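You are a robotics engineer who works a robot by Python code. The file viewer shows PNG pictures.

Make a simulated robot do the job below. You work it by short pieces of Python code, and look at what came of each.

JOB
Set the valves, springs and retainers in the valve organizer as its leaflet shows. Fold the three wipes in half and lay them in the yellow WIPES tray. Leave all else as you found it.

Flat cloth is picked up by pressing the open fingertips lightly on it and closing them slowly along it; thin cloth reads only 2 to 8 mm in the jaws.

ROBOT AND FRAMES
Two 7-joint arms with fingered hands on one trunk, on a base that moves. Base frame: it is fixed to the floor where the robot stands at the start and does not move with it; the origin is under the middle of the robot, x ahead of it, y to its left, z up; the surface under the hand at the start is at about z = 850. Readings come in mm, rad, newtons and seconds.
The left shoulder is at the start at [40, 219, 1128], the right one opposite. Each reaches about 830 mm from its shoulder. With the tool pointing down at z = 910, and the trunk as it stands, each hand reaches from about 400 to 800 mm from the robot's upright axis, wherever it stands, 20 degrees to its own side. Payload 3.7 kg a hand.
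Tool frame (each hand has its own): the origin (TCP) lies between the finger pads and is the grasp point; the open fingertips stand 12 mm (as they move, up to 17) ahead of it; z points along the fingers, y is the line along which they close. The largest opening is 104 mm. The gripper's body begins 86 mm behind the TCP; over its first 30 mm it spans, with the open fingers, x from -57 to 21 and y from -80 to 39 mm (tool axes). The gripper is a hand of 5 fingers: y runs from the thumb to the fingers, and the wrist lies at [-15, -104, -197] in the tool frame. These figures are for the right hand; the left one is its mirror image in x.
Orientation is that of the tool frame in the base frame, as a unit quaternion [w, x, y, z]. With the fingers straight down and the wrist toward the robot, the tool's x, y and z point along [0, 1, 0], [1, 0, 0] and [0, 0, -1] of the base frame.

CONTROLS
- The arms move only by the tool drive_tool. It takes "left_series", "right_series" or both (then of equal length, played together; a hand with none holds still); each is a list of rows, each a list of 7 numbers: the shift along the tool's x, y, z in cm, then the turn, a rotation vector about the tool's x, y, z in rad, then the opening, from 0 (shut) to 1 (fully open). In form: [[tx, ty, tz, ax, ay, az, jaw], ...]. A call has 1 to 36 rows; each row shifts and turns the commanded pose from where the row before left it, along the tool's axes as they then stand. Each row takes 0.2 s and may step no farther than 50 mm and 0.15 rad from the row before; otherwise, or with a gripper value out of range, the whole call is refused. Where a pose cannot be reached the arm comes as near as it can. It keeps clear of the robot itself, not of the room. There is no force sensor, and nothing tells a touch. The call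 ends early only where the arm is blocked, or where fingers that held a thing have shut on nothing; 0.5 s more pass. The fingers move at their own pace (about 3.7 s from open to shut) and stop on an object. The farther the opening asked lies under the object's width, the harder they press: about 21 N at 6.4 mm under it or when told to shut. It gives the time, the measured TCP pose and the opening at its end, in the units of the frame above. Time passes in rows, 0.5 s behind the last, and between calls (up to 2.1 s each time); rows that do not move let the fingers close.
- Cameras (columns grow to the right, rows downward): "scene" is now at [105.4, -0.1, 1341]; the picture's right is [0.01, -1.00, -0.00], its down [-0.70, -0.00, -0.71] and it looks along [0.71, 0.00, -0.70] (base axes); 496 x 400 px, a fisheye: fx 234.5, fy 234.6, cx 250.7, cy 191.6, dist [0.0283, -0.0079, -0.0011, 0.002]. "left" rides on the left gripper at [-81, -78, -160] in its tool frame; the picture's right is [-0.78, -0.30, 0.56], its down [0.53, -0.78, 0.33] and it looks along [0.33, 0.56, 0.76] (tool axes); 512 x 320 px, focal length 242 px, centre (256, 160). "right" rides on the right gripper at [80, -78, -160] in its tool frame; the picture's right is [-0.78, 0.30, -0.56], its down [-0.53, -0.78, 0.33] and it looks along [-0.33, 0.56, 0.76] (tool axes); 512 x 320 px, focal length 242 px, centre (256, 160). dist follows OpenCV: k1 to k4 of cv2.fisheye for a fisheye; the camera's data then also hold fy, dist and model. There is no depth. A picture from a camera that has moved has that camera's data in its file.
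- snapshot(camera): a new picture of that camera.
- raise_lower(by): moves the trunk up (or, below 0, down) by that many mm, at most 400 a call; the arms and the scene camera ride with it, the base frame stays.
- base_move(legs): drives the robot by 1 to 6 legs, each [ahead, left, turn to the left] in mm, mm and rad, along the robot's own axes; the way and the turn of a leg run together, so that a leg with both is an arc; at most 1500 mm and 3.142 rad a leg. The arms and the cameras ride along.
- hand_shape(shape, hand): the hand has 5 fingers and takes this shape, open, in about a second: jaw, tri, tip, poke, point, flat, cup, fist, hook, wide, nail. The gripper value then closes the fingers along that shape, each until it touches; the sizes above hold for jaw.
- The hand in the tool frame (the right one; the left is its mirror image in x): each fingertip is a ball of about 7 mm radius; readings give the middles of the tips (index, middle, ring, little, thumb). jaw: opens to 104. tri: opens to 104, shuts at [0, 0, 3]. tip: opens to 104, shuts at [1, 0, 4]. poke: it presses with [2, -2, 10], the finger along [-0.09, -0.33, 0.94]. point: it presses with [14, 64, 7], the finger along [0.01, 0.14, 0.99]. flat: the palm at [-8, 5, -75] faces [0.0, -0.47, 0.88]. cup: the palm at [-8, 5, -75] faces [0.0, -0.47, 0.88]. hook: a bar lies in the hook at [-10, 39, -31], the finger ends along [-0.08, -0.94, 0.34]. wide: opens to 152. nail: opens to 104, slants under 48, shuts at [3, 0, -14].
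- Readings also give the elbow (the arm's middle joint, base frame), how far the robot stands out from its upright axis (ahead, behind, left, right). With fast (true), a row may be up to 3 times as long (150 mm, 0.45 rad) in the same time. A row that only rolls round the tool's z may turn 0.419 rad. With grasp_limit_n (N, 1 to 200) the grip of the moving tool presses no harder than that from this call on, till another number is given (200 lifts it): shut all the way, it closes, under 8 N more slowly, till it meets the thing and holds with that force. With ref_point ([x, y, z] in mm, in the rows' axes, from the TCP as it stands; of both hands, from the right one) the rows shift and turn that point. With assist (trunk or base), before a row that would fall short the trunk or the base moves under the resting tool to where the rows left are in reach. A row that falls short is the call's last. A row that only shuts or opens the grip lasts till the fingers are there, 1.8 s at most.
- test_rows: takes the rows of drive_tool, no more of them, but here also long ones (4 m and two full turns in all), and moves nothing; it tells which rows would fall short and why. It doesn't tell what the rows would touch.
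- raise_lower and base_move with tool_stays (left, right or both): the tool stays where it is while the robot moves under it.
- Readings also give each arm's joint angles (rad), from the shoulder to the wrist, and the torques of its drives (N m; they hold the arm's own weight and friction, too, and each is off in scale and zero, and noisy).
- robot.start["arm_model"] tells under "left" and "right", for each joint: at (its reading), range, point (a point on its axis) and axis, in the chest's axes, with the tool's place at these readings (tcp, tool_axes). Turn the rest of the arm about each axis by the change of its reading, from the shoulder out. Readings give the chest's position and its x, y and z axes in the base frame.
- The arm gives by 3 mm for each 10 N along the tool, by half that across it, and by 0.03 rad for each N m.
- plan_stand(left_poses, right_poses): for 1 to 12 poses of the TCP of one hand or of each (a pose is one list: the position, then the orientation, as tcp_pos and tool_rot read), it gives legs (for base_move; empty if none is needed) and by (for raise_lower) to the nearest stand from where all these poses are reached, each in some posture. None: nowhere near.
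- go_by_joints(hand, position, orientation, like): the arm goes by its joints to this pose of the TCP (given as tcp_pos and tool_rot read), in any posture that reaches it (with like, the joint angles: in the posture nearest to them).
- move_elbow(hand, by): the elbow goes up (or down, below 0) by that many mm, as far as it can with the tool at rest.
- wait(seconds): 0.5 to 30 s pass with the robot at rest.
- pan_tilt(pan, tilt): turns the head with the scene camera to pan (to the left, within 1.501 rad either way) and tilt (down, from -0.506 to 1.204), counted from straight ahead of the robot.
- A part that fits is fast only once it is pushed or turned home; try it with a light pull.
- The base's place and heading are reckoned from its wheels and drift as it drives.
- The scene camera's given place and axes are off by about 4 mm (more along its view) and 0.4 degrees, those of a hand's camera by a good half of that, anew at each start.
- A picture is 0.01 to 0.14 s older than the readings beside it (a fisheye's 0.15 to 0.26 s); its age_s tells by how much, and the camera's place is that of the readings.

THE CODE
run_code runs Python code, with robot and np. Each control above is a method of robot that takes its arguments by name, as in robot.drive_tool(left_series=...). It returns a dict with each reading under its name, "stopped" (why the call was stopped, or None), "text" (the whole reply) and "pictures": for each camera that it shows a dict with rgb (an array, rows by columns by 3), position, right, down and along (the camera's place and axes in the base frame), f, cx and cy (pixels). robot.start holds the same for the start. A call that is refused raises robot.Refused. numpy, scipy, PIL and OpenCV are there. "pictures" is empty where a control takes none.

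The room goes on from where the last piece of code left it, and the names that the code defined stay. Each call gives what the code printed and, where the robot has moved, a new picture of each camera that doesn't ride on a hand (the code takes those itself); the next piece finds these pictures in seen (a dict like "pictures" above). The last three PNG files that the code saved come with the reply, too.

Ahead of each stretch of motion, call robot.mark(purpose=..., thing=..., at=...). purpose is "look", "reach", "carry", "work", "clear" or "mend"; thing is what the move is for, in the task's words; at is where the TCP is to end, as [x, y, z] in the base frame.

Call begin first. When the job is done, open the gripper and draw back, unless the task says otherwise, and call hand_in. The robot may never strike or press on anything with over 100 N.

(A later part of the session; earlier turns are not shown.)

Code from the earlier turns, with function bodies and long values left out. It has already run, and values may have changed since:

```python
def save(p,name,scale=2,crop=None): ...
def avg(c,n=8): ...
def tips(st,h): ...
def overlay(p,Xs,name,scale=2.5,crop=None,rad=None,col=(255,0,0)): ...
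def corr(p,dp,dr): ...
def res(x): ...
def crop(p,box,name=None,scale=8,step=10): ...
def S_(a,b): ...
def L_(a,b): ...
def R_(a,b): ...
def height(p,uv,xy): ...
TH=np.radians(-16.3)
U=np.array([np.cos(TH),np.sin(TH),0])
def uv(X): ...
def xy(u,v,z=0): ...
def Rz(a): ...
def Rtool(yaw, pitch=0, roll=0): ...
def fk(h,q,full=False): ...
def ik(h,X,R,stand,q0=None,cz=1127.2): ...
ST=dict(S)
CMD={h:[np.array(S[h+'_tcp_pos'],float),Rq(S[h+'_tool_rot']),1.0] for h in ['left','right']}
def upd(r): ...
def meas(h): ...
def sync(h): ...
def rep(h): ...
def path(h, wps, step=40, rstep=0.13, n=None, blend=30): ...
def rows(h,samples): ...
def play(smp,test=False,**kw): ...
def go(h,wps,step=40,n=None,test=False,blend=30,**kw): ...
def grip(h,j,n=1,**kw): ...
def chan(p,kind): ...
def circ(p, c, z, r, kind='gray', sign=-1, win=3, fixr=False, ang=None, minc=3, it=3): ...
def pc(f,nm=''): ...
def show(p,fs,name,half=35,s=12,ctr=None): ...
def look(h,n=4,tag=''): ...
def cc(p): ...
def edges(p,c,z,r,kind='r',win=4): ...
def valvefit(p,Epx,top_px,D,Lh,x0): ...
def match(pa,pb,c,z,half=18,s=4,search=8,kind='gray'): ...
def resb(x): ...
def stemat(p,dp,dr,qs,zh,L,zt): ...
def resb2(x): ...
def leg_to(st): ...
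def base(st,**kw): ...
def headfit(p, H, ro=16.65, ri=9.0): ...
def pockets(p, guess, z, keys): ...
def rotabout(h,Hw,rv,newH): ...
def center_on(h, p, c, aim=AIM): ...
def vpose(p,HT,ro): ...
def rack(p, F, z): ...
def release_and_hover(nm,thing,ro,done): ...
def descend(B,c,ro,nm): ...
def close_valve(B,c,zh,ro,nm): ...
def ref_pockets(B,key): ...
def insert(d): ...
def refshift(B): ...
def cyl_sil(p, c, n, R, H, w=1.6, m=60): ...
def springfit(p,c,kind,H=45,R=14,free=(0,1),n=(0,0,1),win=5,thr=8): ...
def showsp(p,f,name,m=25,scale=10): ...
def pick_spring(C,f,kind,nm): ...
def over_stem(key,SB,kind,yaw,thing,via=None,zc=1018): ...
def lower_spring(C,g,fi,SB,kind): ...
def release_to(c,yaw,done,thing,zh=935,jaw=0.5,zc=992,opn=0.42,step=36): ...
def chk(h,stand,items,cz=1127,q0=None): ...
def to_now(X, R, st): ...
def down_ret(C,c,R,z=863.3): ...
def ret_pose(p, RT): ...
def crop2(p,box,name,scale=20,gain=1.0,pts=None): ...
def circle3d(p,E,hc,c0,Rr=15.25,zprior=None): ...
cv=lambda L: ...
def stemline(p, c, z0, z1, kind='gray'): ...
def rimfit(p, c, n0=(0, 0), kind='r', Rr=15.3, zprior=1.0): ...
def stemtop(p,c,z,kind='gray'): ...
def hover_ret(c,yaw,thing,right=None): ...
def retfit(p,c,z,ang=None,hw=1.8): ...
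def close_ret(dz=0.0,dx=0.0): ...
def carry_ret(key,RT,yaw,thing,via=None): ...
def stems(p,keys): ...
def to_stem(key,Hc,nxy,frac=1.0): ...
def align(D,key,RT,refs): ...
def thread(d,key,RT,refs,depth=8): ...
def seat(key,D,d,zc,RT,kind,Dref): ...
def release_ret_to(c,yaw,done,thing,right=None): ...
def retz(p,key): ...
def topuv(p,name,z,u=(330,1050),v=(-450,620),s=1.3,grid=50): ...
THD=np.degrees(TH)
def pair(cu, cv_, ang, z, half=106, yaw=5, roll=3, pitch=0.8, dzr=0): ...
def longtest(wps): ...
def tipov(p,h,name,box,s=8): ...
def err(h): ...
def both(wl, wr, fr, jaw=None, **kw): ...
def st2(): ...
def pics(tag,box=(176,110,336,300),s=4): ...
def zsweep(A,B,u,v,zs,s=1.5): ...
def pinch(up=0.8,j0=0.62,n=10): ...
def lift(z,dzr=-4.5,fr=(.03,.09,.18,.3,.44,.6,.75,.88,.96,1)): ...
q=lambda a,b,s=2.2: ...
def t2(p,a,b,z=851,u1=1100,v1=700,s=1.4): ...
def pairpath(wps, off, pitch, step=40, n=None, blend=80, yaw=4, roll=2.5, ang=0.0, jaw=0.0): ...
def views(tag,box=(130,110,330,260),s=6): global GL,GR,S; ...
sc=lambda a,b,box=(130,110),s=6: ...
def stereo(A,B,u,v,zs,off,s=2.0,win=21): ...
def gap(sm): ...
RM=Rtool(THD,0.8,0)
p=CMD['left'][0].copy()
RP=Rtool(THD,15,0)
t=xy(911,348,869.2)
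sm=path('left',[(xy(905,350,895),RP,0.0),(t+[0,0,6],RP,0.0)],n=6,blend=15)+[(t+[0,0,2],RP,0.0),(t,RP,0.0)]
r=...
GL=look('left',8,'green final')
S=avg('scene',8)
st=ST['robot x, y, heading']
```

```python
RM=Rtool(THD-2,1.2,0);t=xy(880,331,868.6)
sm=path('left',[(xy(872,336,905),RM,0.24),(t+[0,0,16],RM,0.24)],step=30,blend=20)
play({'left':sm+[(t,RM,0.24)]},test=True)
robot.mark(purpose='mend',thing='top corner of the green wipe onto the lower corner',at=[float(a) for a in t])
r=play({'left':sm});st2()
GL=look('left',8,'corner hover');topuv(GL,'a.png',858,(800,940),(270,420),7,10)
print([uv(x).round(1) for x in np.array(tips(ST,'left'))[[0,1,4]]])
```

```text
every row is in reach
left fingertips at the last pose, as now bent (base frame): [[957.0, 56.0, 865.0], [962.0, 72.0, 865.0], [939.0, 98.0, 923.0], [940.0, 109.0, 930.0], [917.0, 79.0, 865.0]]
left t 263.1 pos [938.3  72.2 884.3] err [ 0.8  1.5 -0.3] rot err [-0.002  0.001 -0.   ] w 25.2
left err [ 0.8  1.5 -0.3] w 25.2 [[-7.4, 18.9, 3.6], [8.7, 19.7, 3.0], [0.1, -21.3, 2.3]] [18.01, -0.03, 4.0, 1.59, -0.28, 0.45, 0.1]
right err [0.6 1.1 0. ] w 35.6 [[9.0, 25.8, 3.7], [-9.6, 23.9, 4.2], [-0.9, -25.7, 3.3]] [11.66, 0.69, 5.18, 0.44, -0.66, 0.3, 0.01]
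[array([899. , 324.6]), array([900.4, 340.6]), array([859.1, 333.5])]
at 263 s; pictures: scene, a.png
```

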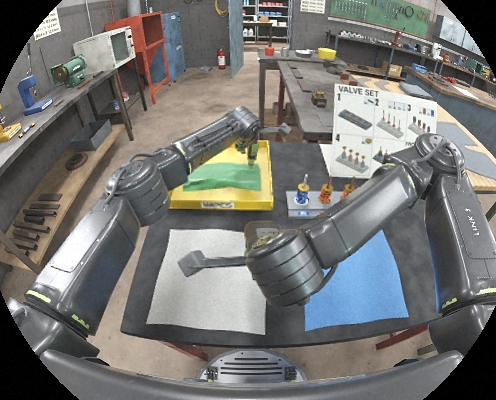

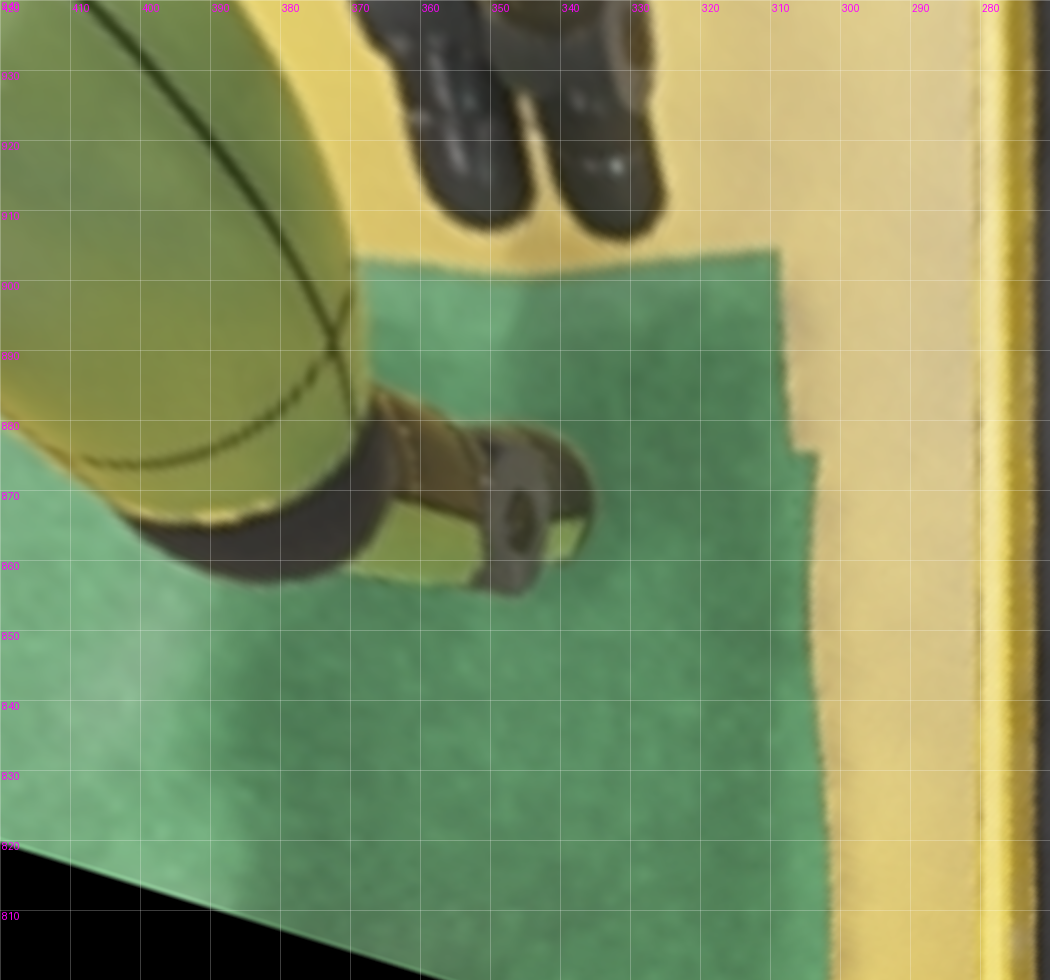

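```python
t=xy(881.5,330,867.8);p0=CMD['left'][0]
play({'left':[(np.r_[t[:2],z],RM,0.19) for z in (878,872,869,867.8)]});print(err('left'),ST['left_fingertips'])
r=play({'left':[(t-U*a,RM,0.0) for a in (1,3.5,6,8.5,10,10)]});print(r['stopped'],err('left'),ST['left_fingertips'])
GL=look('left',6,'corner pinched');topuv(GL,'c.png',858,(800,940),(270,420),7,10)
p=CMD['left'][0]
r=play({'left':[(p+xy(-a*0.3,a*0.1,a),RM,0.0) for a in (4,10,18,24)]});print(r['stopped'],err('left'),ST['left_width'])
GL=look('left',6,'corner lifted');crop2(GL,(220,120,400,280),'a.png',6,0.8);S=avg('scene',8);crop(S,(150,130,290,215),'b.png',8)
```

```text
left t 264.2 pos [939.5  70.  870.9] err [0.8 0.7 3.1] rot err [-0.002  0.001 -0.   ] w 19.6
[0.8116 0.672  3.1   ] [[-8.2, 16.8, 3.9], [9.2, 17.5, 4.3], [25.1, -7.6, -54.5], [35.6, -8.3, -62.1], [0.5, -15.7, 2.9]]
left t 265.9 pos [930.2  73.1 870.8] err [1.1 1.  3. ] rot err [-0.002  0.001 -0.   ] w 0.0
None [1.1097 0.9653 3.    ] [[-9.0, 1.2, 3.9], [9.3, -0.5, 4.5], [25.1, -6.5, -58.7], [35.5, -8.1, -65.3], [0.1, -1.6, 2.7]]
left t 267.3 pos [923.3  77.3 892.2] err [0.4 0.8 0.4] rot err [-0.002  0.001 -0.   ] w 0.0
None [0.4467 0.841  0.4   ] 0.0
at 268 s; pictures: scene, c.png, a.png, b.png
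```

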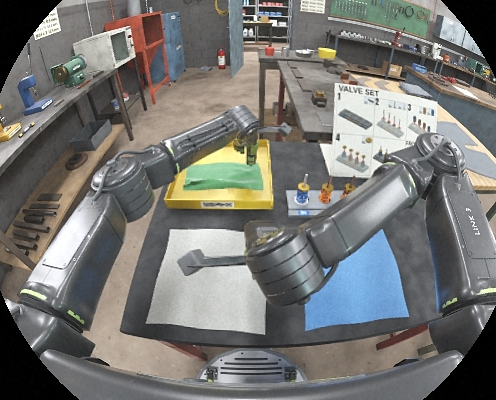

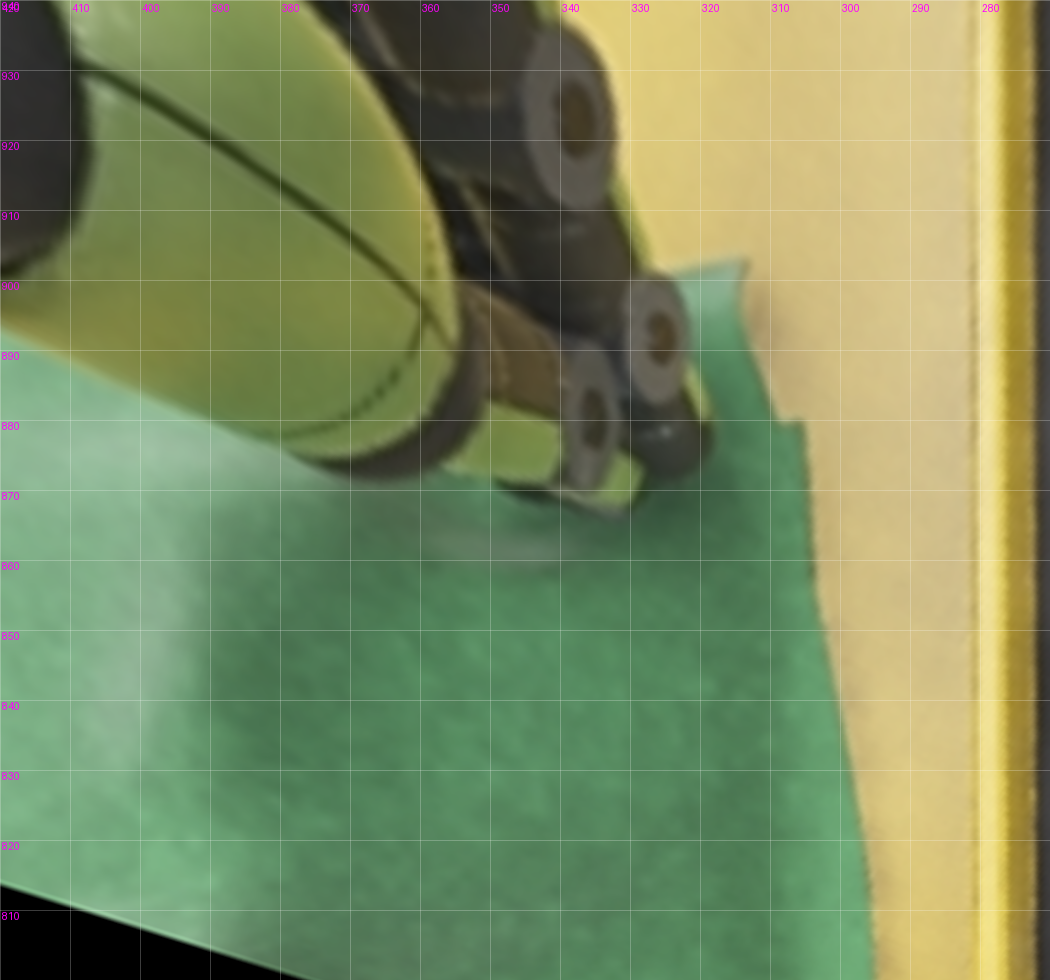

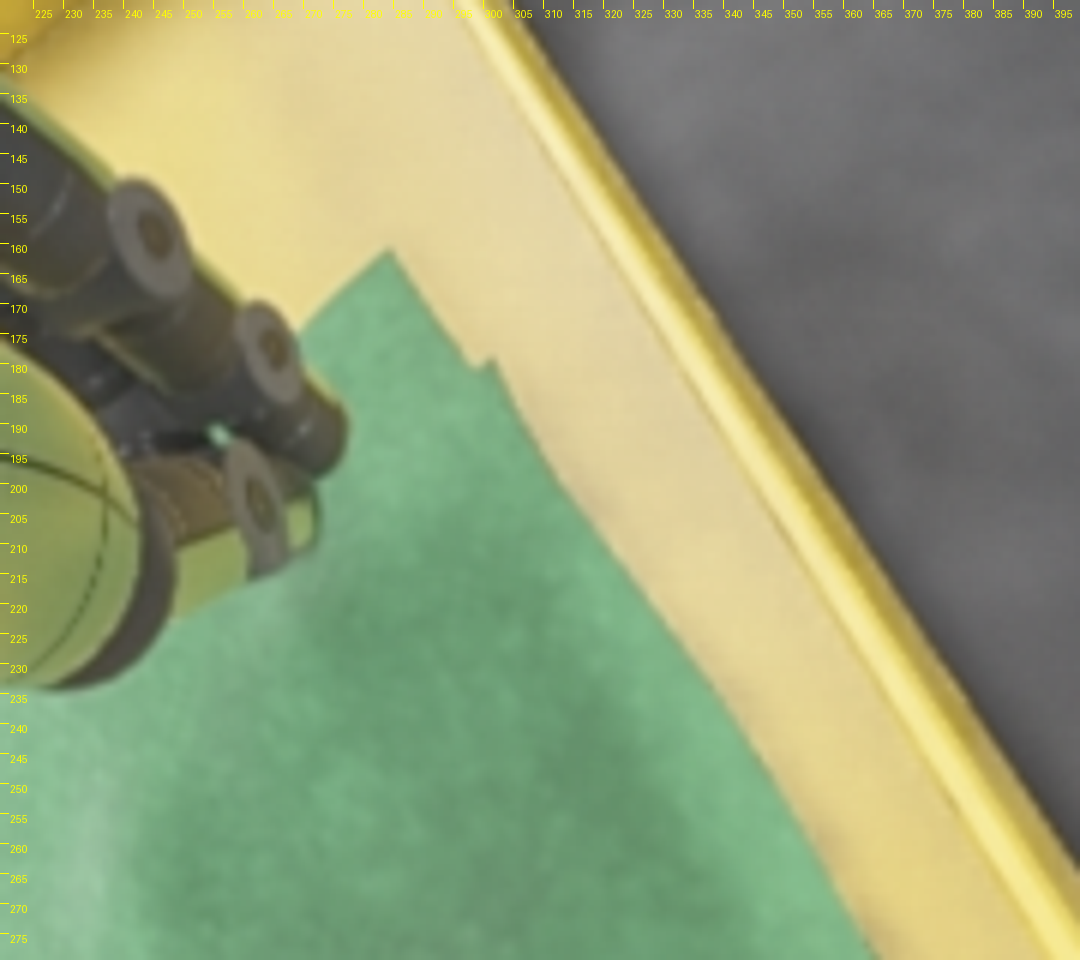

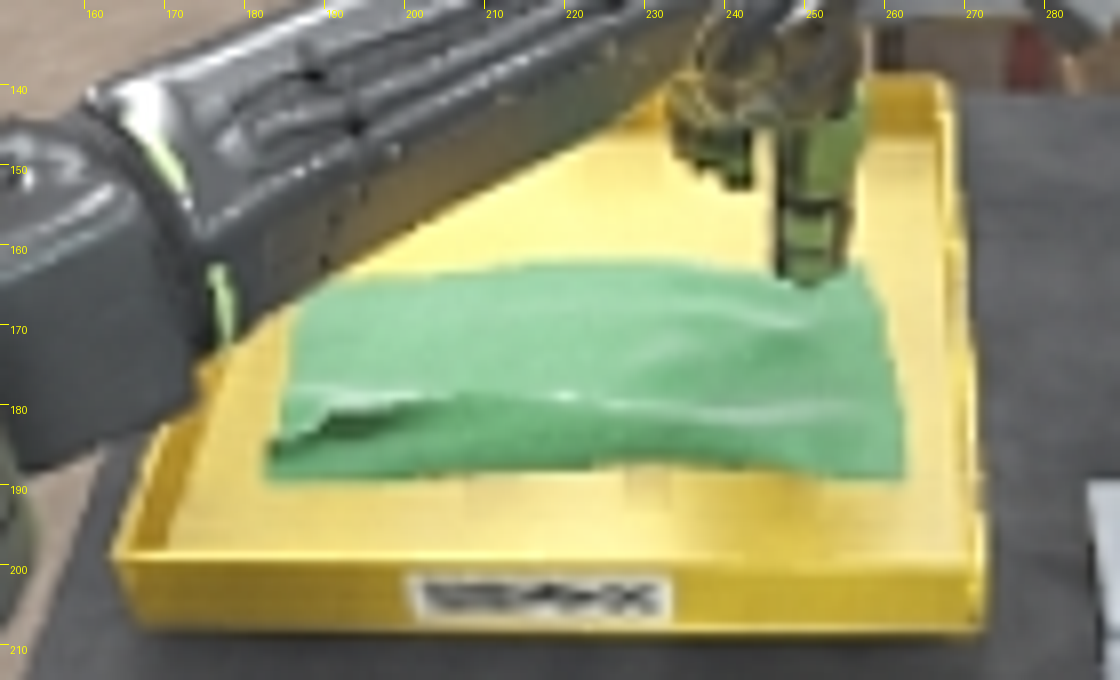

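```python
robot.mark(purpose='reach',thing='white wipe, middle of both side edges',at=[float(a) for a in xy(511,530,864)])
st=np.array(ST['robot x, y, heading']);base(np.r_[st[:2]-45*U[:2],TH]);sync('left');sync('right')
RL=Rtool(THD-1.3-4,0.8,-2.5);RR_=Rtool(THD-1.3+4,0.8,2.5)
sl_=path('left',[(xy(785,400,945),None,0.2),(xy(660,535,950),Rtool(THD-4,1,-2),0.45),(xy(511,532,912),RL,0.45)],step=40,blend=60)
n=len(sl_);sr=[(CMD['right'][0],CMD['right'][1],0.45)]*(n-5)+path('right',[(xy(497,318,908),RR_,0.45)],n=5)
sm={'left':sl_,'right':sr};print(gap(sm));play(sm,test=True)
```

```text
leg [-45.      0.011  -0.   ]
stand [217.5   282.2    -0.282] wanted [211.909 278.43   -0.284] t 269.1
left t 269.1 pos [880.6  90.9 892.3] err [-5.  -3.3  0.5] rot err [ 0.001  0.001 -0.001] w 0.0
right t 269.1 pos [522.5 182.4 925.1] err [-5.  -2.8  0.1] rot err [-0.007 -0.004 -0.   ] w 35.6
[167, 172, 175, 165, 153, 147, 143, 129, 90, 49, 20, 15]
every row is in reach
left fingertips at the last pose, as now bent (base frame): [[641.0, 357.0, 907.0], [646.0, 375.0, 907.0], [644.0, 395.0, 970.0], [647.0, 407.0, 976.0], [637.0, 367.0, 909.0]]
right fingertips at the last pose, as now bent (base frame): [[593.0, 169.0, 905.0], [589.0, 151.0, 904.0], [553.0, 141.0, 963.0], [548.0, 131.0, 968.0], [541.0, 171.0, 905.0]]
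at 269 s; pictures: scene
```

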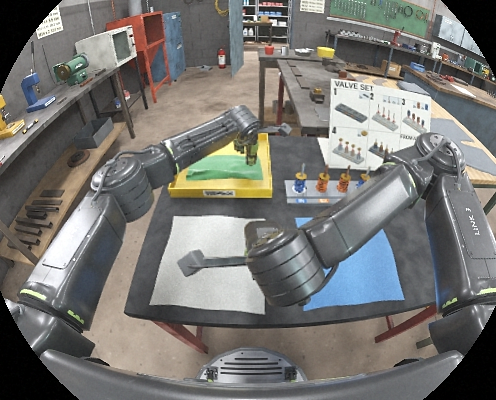

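```python
r=play(sm);st2();print(ST['robot x, y, heading'],ST['chest position'])
HL=look('left',8,'white hover');HR=look('right',8,'white hover');S=avg('scene',8)
topuv(HL,'a.png',853,(350,660),(270,590),3,20);topuv(HR,'b.png',848,(350,660),(270,590),3,20);topuv(S,'c.png',851,(330,1050),(-100,640),1.4)
```

```text
left t 272.7 pos [640.5 366.8 911.1] err [ 0.7 -0.4 -0.9] rot err [0.002 0.001 0.003] w 44.6
right t 272.7 pos [566.5 166.5 907.8] err [ 0.2  0.8 -0.2] rot err [-0.001 -0.002  0.002] w 46.8
left err [ 0.7 -0.4 -0.9] w 44.6 [[-8.6, 30.1, 3.2], [9.4, 29.6, 4.1], [0.3, -30.8, 2.9]] [7.88, 1.27, 5.59, 0.91, -0.64, 0.14, 0.12]
right err [ 0.2  0.8 -0.2] w 46.8 [[8.2, 31.6, 3.6], [-8.3, 31.0, 4.8], [1.2, -31.2, 3.3]] [12.52, -0.21, 5.57, 0.66, -0.63, 0.24, 0.03]
[217.6, 282.1, -0.282] [216.8, 279.3, 1127.2]
at 273 s; pictures: scene, a.png, b.png, c.png
```

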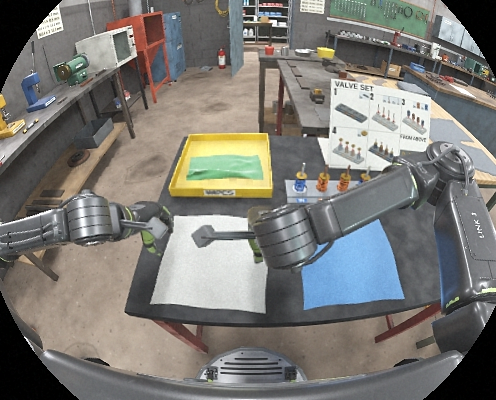

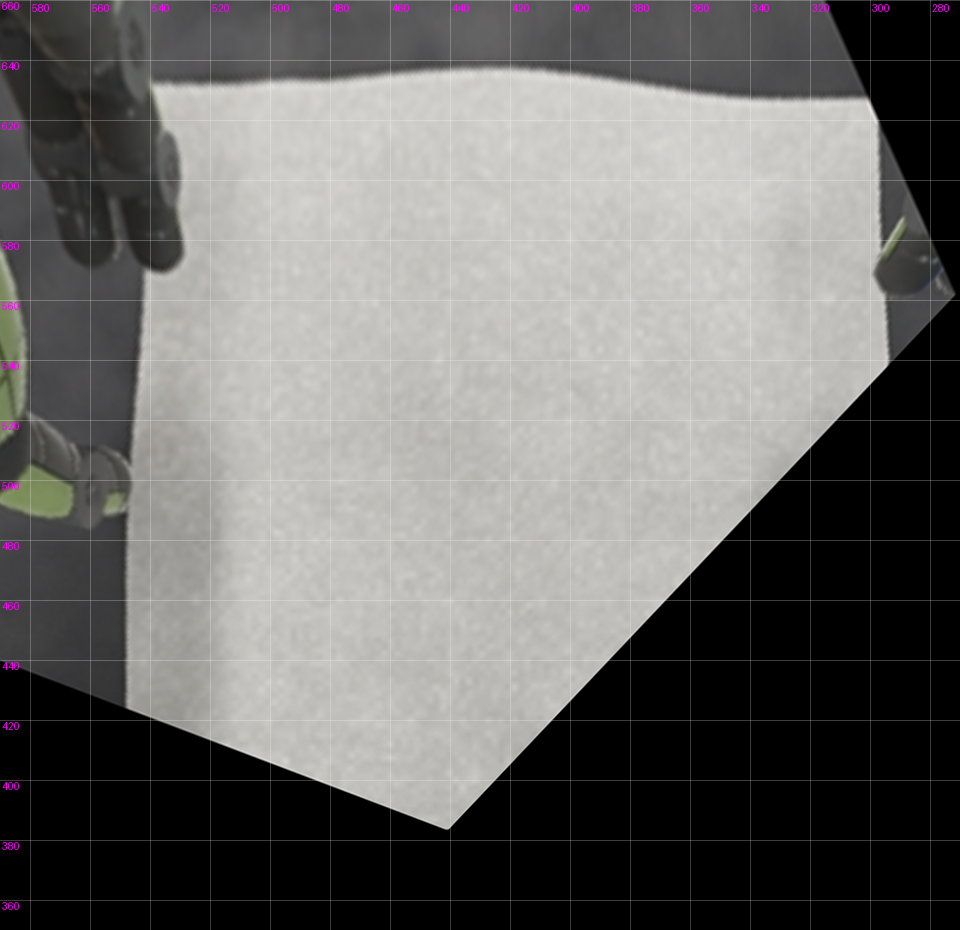

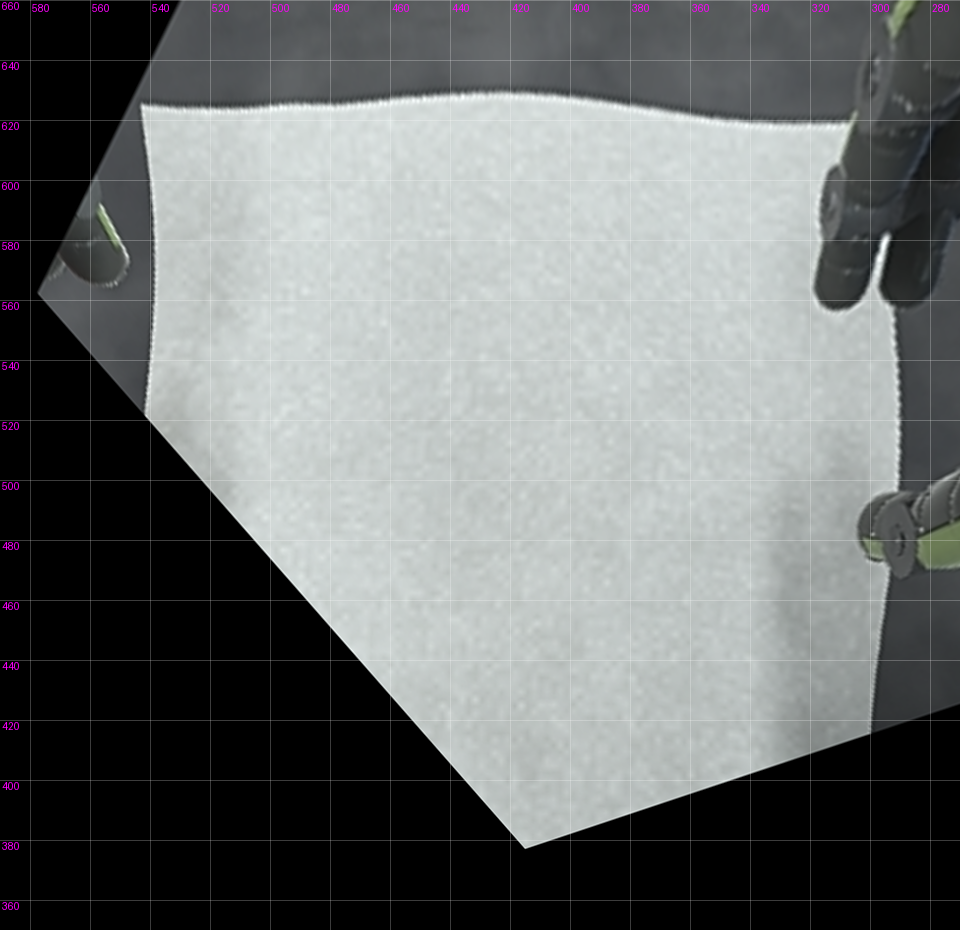

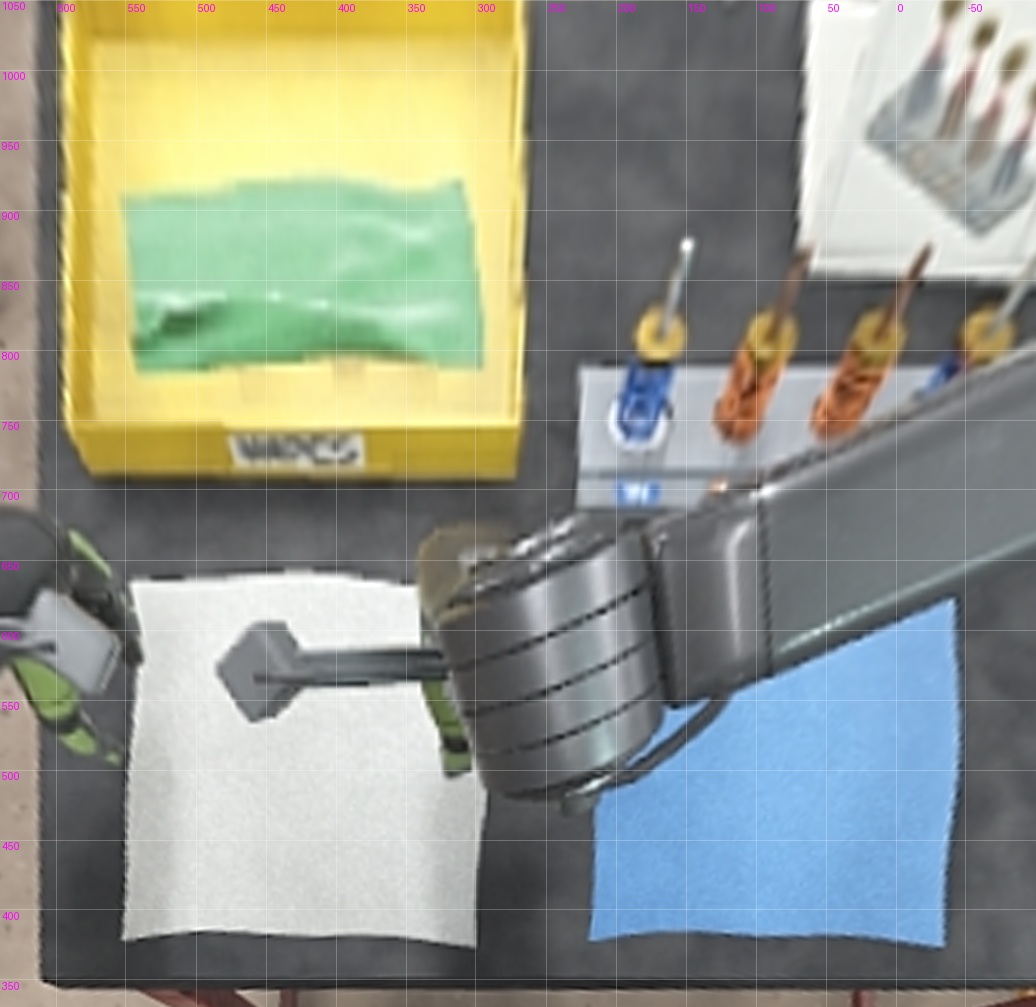

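```python
wl=(xy(512.5,523.5,863.8),RL);wr=(xy(496.5,311.5,858.3),Rtool(THD-1.3+4,1.3,2.0))
both(wl,wr,[(.25,.4),(.55,.8),(.8,1),(.93,1),(.98,1),(1,1)]);st2()
GL,GR=pics('white touch')
zsweep(HL,GL,(480,600),(420,500),np.arange(849,858,1.5));print()
zsweep(HR,GR,(470,590),(340,420),np.arange(843,854,1.5))
```

```text
left t 274.3 pos [639.5 357.6 864.7] err [ 0.7 -1.   0.9] rot err [ 0.001 -0.005  0.003] w 45.2
right t 274.3 pos [564.7 160.1 860.6] err [0.7 0.5 2.3] rot err [ 0.001 -0.     0.002] w 47.0
left err [ 0.7 -1.   0.9] w 45.2 [[-8.6, 30.1, 3.2], [9.4, 29.6, 4.1], [0.2, -31.9, 2.8]] [7.25, 2.41, 3.98, 0.86, -0.03, -0.11, 0.01]
right err [0.7 0.5 2.3] w 47.0 [[8.2, 31.6, 3.6], [-8.3, 31.0, 4.8], [1.2, -31.2, 3.3]] [11.13, 0.63, 3.75, 1.21, -0.14, 0.1, -0.07]
(849.0, 0.922, (1, 1), 0.77)
(850.5, 0.907, (1, 1), 0.826)
(852.0, 0.902, (0, 1), 0.866)
(853.5, 0.902, (0, 1), 0.888)
(855.0, 0.888, (0, 0), 0.888)
(856.5, 0.87, (-1, 0), 0.865)

(843.0, 0.928, (2, 0), 0.678)
(844.5, 0.939, (1, 0), 0.772)
(846.0, 0.956, (1, 0), 0.855)
(847.5, 0.943, (1, 0), 0.917)
(849.0, 0.952, (0, 0), 0.952)
(850.5, 0.957, (0, 0), 0.957)
(852.0, 0.93, (0, 0), 0.93)
(853.5, 0.942, (-1, 0), 0.87)
at 274 s; pictures: scene, a.png
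```

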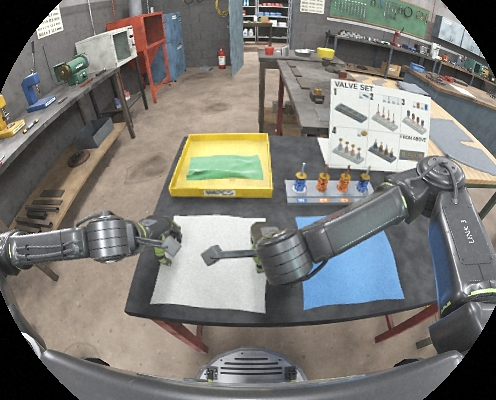

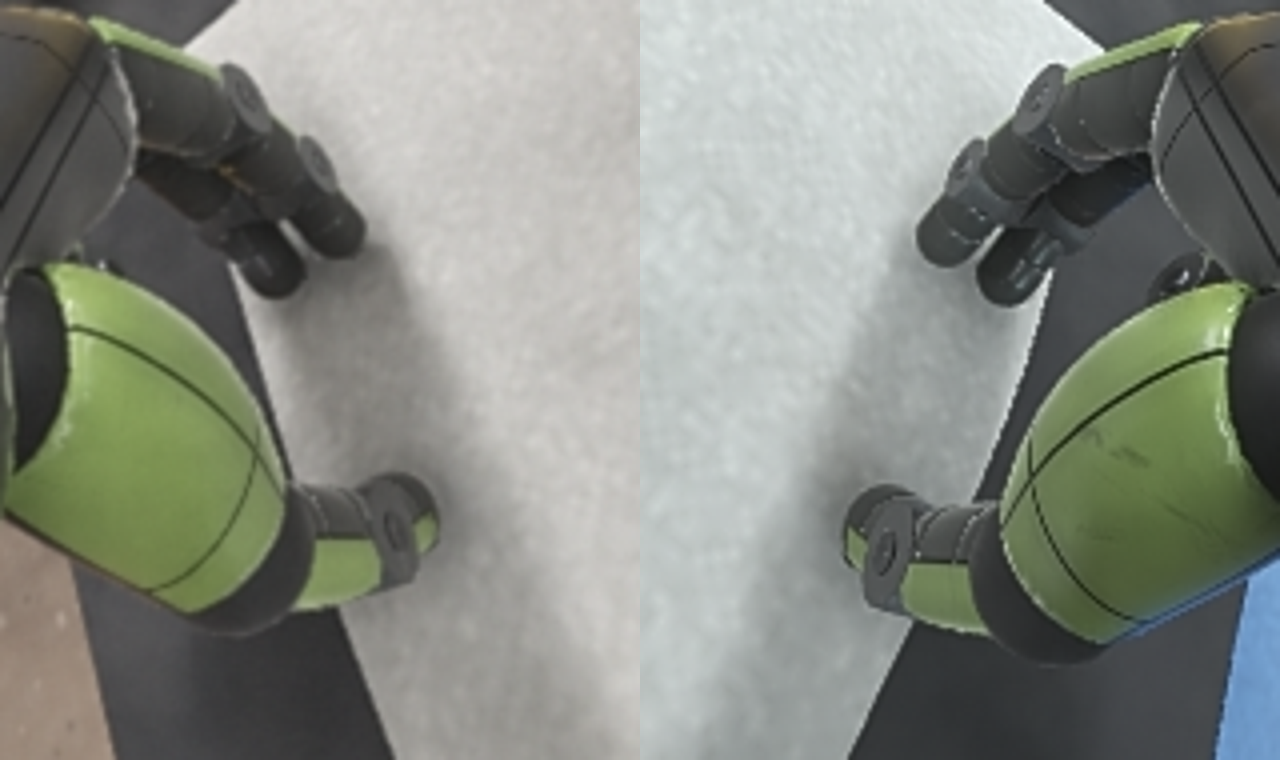

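```python
robot.mark(purpose='work',thing='pinch the white wipe on its midline to fold it',at=[float(a) for a in CMD['left'][0]])
sm={'left':[(CMD['left'][0],CMD['left'][1],0.0)]*2,'right':[(CMD['right'][0]+[0,0,0.6],CMD['right'][1],0.0)]*2}
r=play(sm);print(r['stopped']);st2();GL2,GR2=pics('white pinched',(126,60,386,320),3)
S=avg('scene',6);topuv(S,'b.png',851,(350,660),(270,590),3,20)
```

```text
STOPPED stopped in row 2 (left hand): the held thing left the tool; the commanded pose is now the measured one
left t 277.6 pos [640.6 357.6 866. ] err [ 1.8 -1.   2.2] rot err [ 0.004 -0.002  0.003] w 0.0
right t 277.6 pos [563.9 160.5 861.1] err [-0.1  0.9  2.2] rot err [ 0.    -0.     0.003] w 0.0
stopped in row 2 (left hand): the held thing left the tool; the commanded pose is now the measured one
left err [0. 0. 0.] w 0.0 [[-10.0, 2.2, 4.1], [9.2, 1.8, 5.4], [-0.4, -5.4, 3.9]] [6.6, 2.22, 4.16, 3.08, 0.13, 0.25, 0.11]
right err [0. 0. 0.] w 0.0 [[9.1, 0.2, 3.9], [-8.8, -0.1, 5.3], [-0.1, -7.4, 4.4]] [10.96, -0.29, 4.28, 0.64, -0.61, 0.18, 0.01]
at 278 s; pictures: scene, a.png, b.png
```

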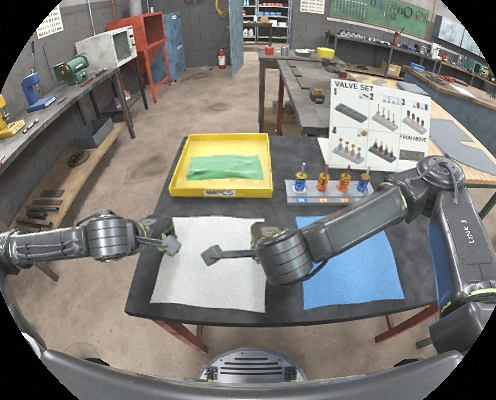

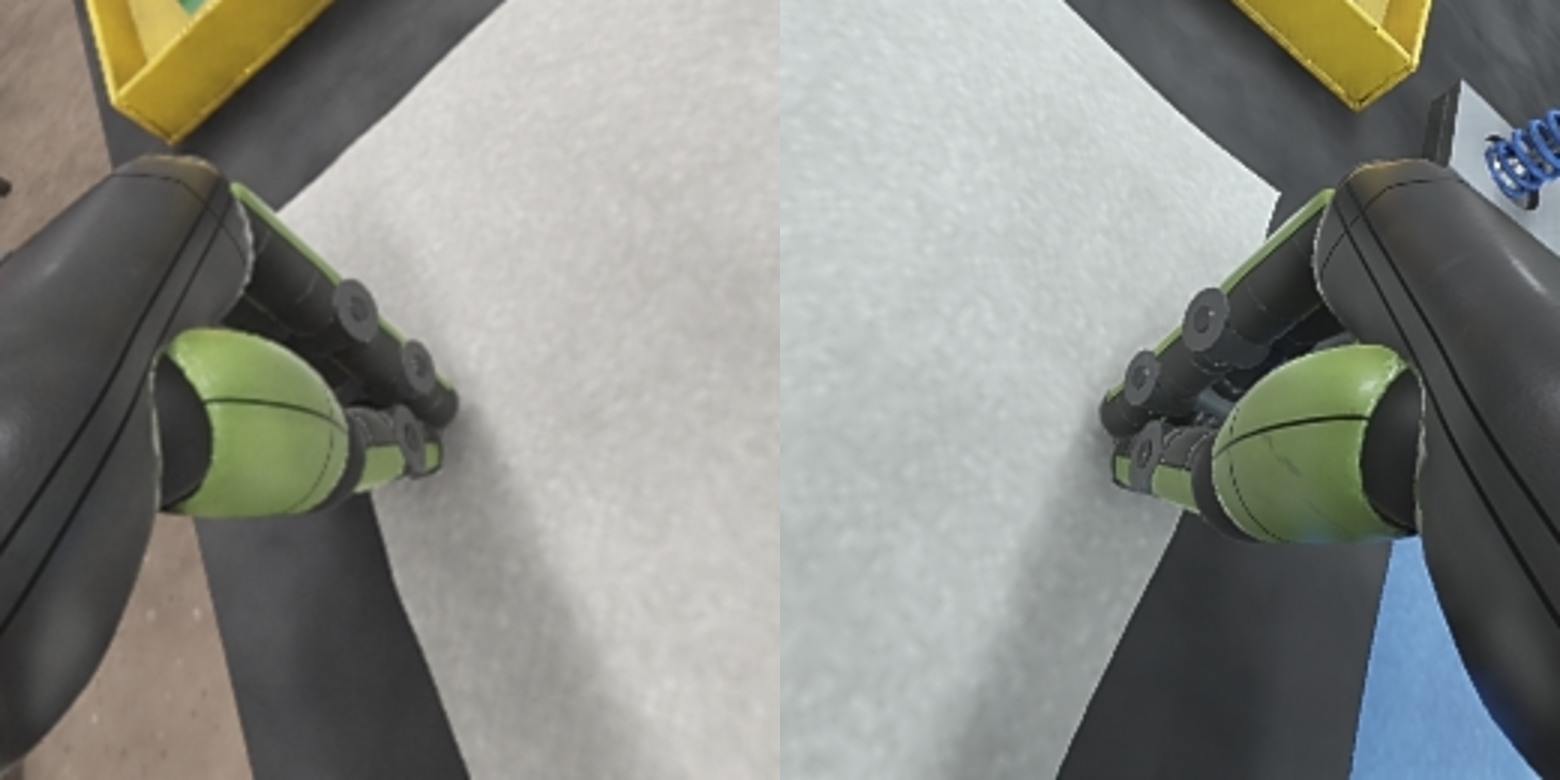

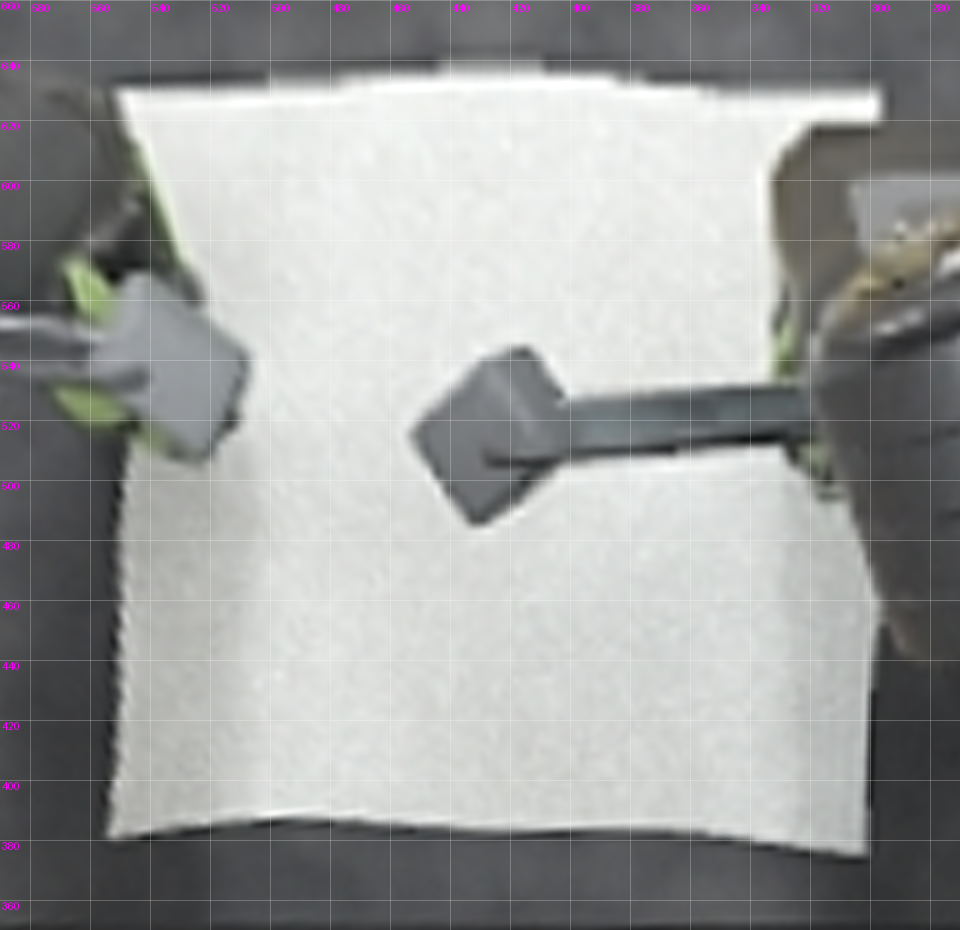

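```python
robot.mark(purpose='mend',thing='pinch the white wipe again',at=[float(a) for a in xy(513,523.5,862)])
RL=Rtool(THD-1.3-4.5,1.5,-0.5);RR_=Rtool(THD-1.3+4.5,1.5,0.5);J=0.54
pl=xy(513,523.5,862.0);pr=xy(497,311.5,857.3)
r=play({'left':[(pl+[0,0,9],RL,0.0),(pl+[0,0,9],RL,J),(pl+[0,0,9],RL,J),(pl+[0,0,4],RL,J),(pl+[0,0,1],RL,J),(pl,RL,J)],
        'right':[(pr+[0,0,9],RR_,0.0),(pr+[0,0,9],RR_,J),(pr+[0,0,9],RR_,J),(pr+[0,0,4],RR_,J),(pr+[0,0,1],RR_,J),(pr,RR_,J)]});print(r['stopped']);st2()
GL=look('left',6,'white touch2');GR=look('right',6,'white touch2')
topuv(GL,'a.png',854,(420,660),(380,590),4,20);topuv(GR,'b.png',849,(420,660),(270,480),4,20)
```

```text
left t 280.1 pos [638.2 358.1 864.6] err [-1.1 -0.4  2.6] rot err [-0.     0.001  0.002] w 56.4
right t 280.1 pos [564.8 160.  860. ] err [0.3 0.5 2.7] rot err [ 0.005  0.005 -0.005] w 56.0
None
left err [-1.1 -0.4  2.6] w 56.4 [[-8.8, 34.7, 4.6], [8.7, 34.9, 4.6], [1.4, -36.7, 3.3]] [5.44, 2.07, 2.31, 0.5, 0.14, -0.14, -0.02]
right err [0.3 0.5 2.7] w 56.0 [[9.5, 35.3, 3.7], [-9.1, 34.8, 4.2], [-0.6, -35.9, 3.5]] [10.59, 0.59, 3.03, 0.75, -0.09, 0.03, -0.09]
at 280 s; pictures: scene, a.png, b.png
```

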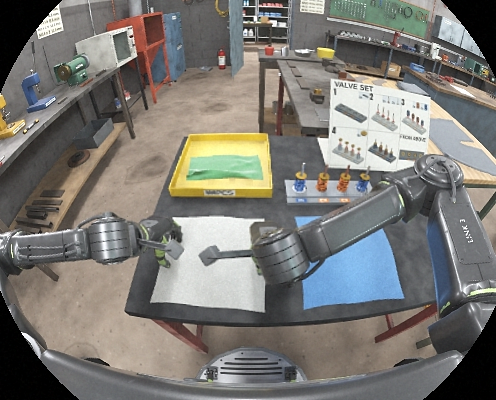

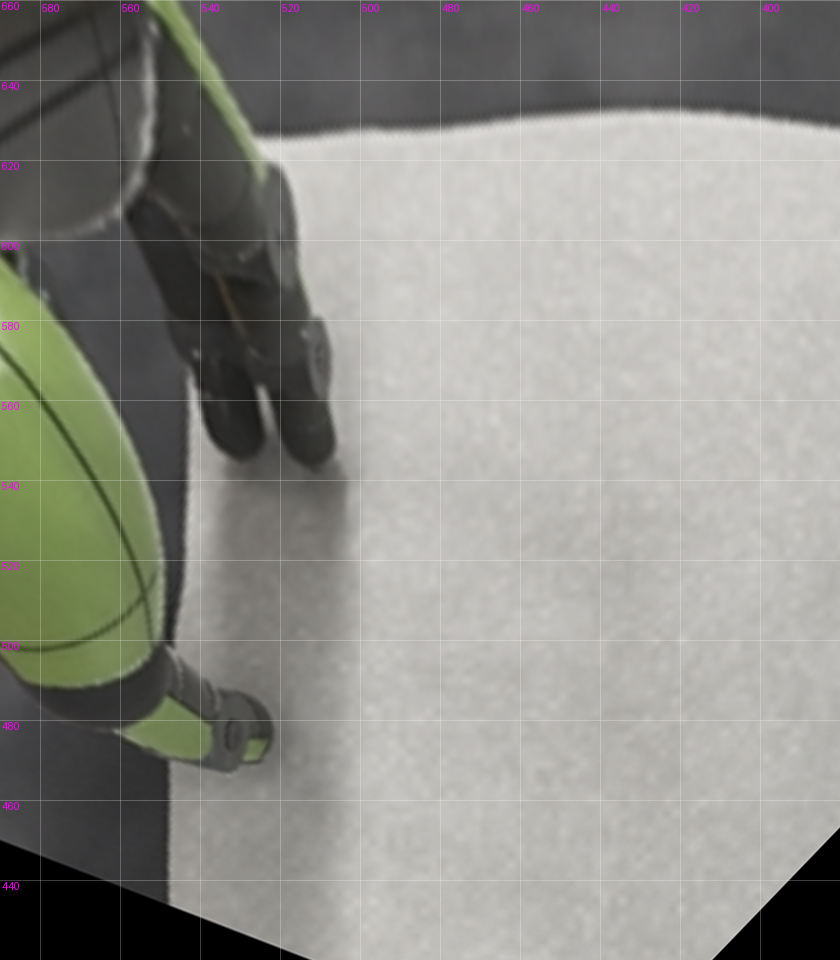

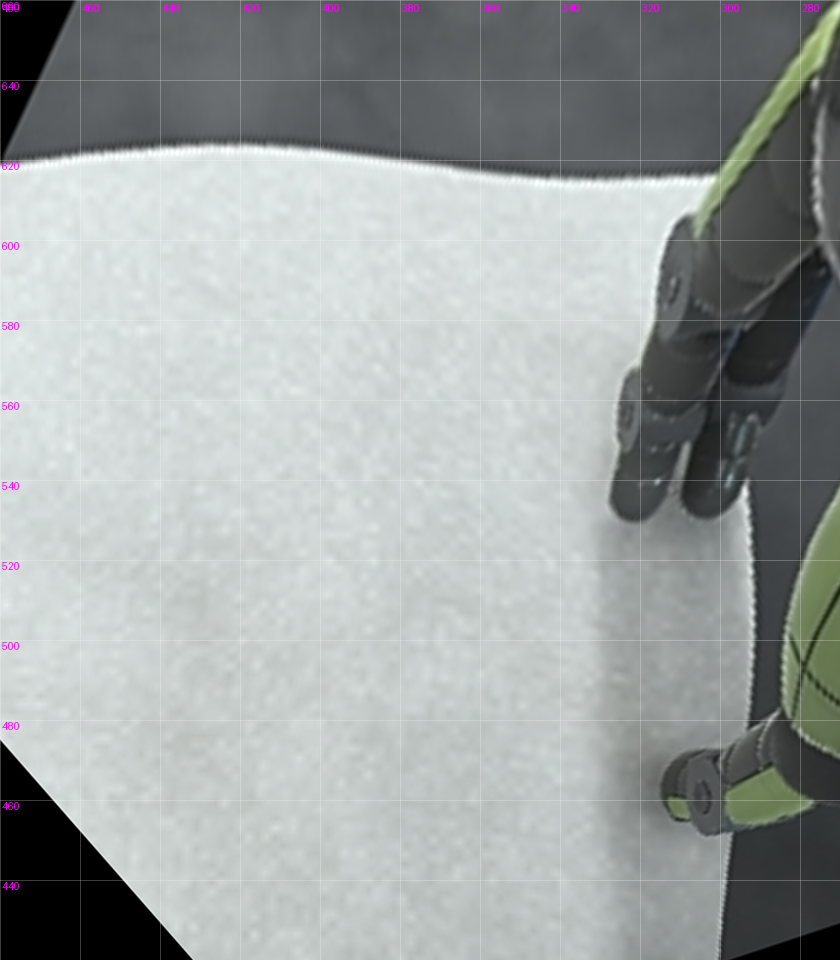

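```python
robot.mark(purpose='work',thing='pinch the white wipe on its midline to fold it',at=[float(a) for a in CMD['left'][0]])
js=list(np.arange(0.50,0.05,-0.04))+[0.0,0.0]
r=play({h:[(CMD[h][0],CMD[h][1],j) for j in js] for h in ('left','right')});print(r['stopped']);st2();GL2,GR2=pics('white pinched',(126,60,386,320),3)
S=avg('scene',6);topuv(S,'b.png',851,(350,660),(270,590),3,20)
```

```text
STOPPED stopped in row 2 (left hand): the held thing left the tool; the commanded pose is now the measured one
left t 281.7 pos [641.6 357.8 865.3] err [ 2.3 -0.7  3.3] rot err [-0.004 -0.001  0.004] w 57.2
right t 281.7 pos [565.3 161.1 860.2] err [0.8 1.6 2.9] rot err [ 0.007  0.015 -0.005] w 46.6
stopped in row 2 (left hand): the held thing left the tool; the commanded pose is now the measured one
left err [0. 0. 0.] w 57.2 [[-8.8, 30.7, 4.5], [8.8, 33.1, 3.0], [-0.4, -39.7, 3.3]] [7.32, 2.57, 4.17, 2.67, -0.24, -0.04, 0.0]
right err [0. 0. 0.] w 46.6 [[8.6, 30.2, 3.4], [-9.0, 31.6, 4.2], [1.3, -29.8, 2.7]] [12.53, -0.35, 4.97, 1.43, -0.78, 0.34, 0.01]
at 282 s; pictures: scene, a.png, b.png
```

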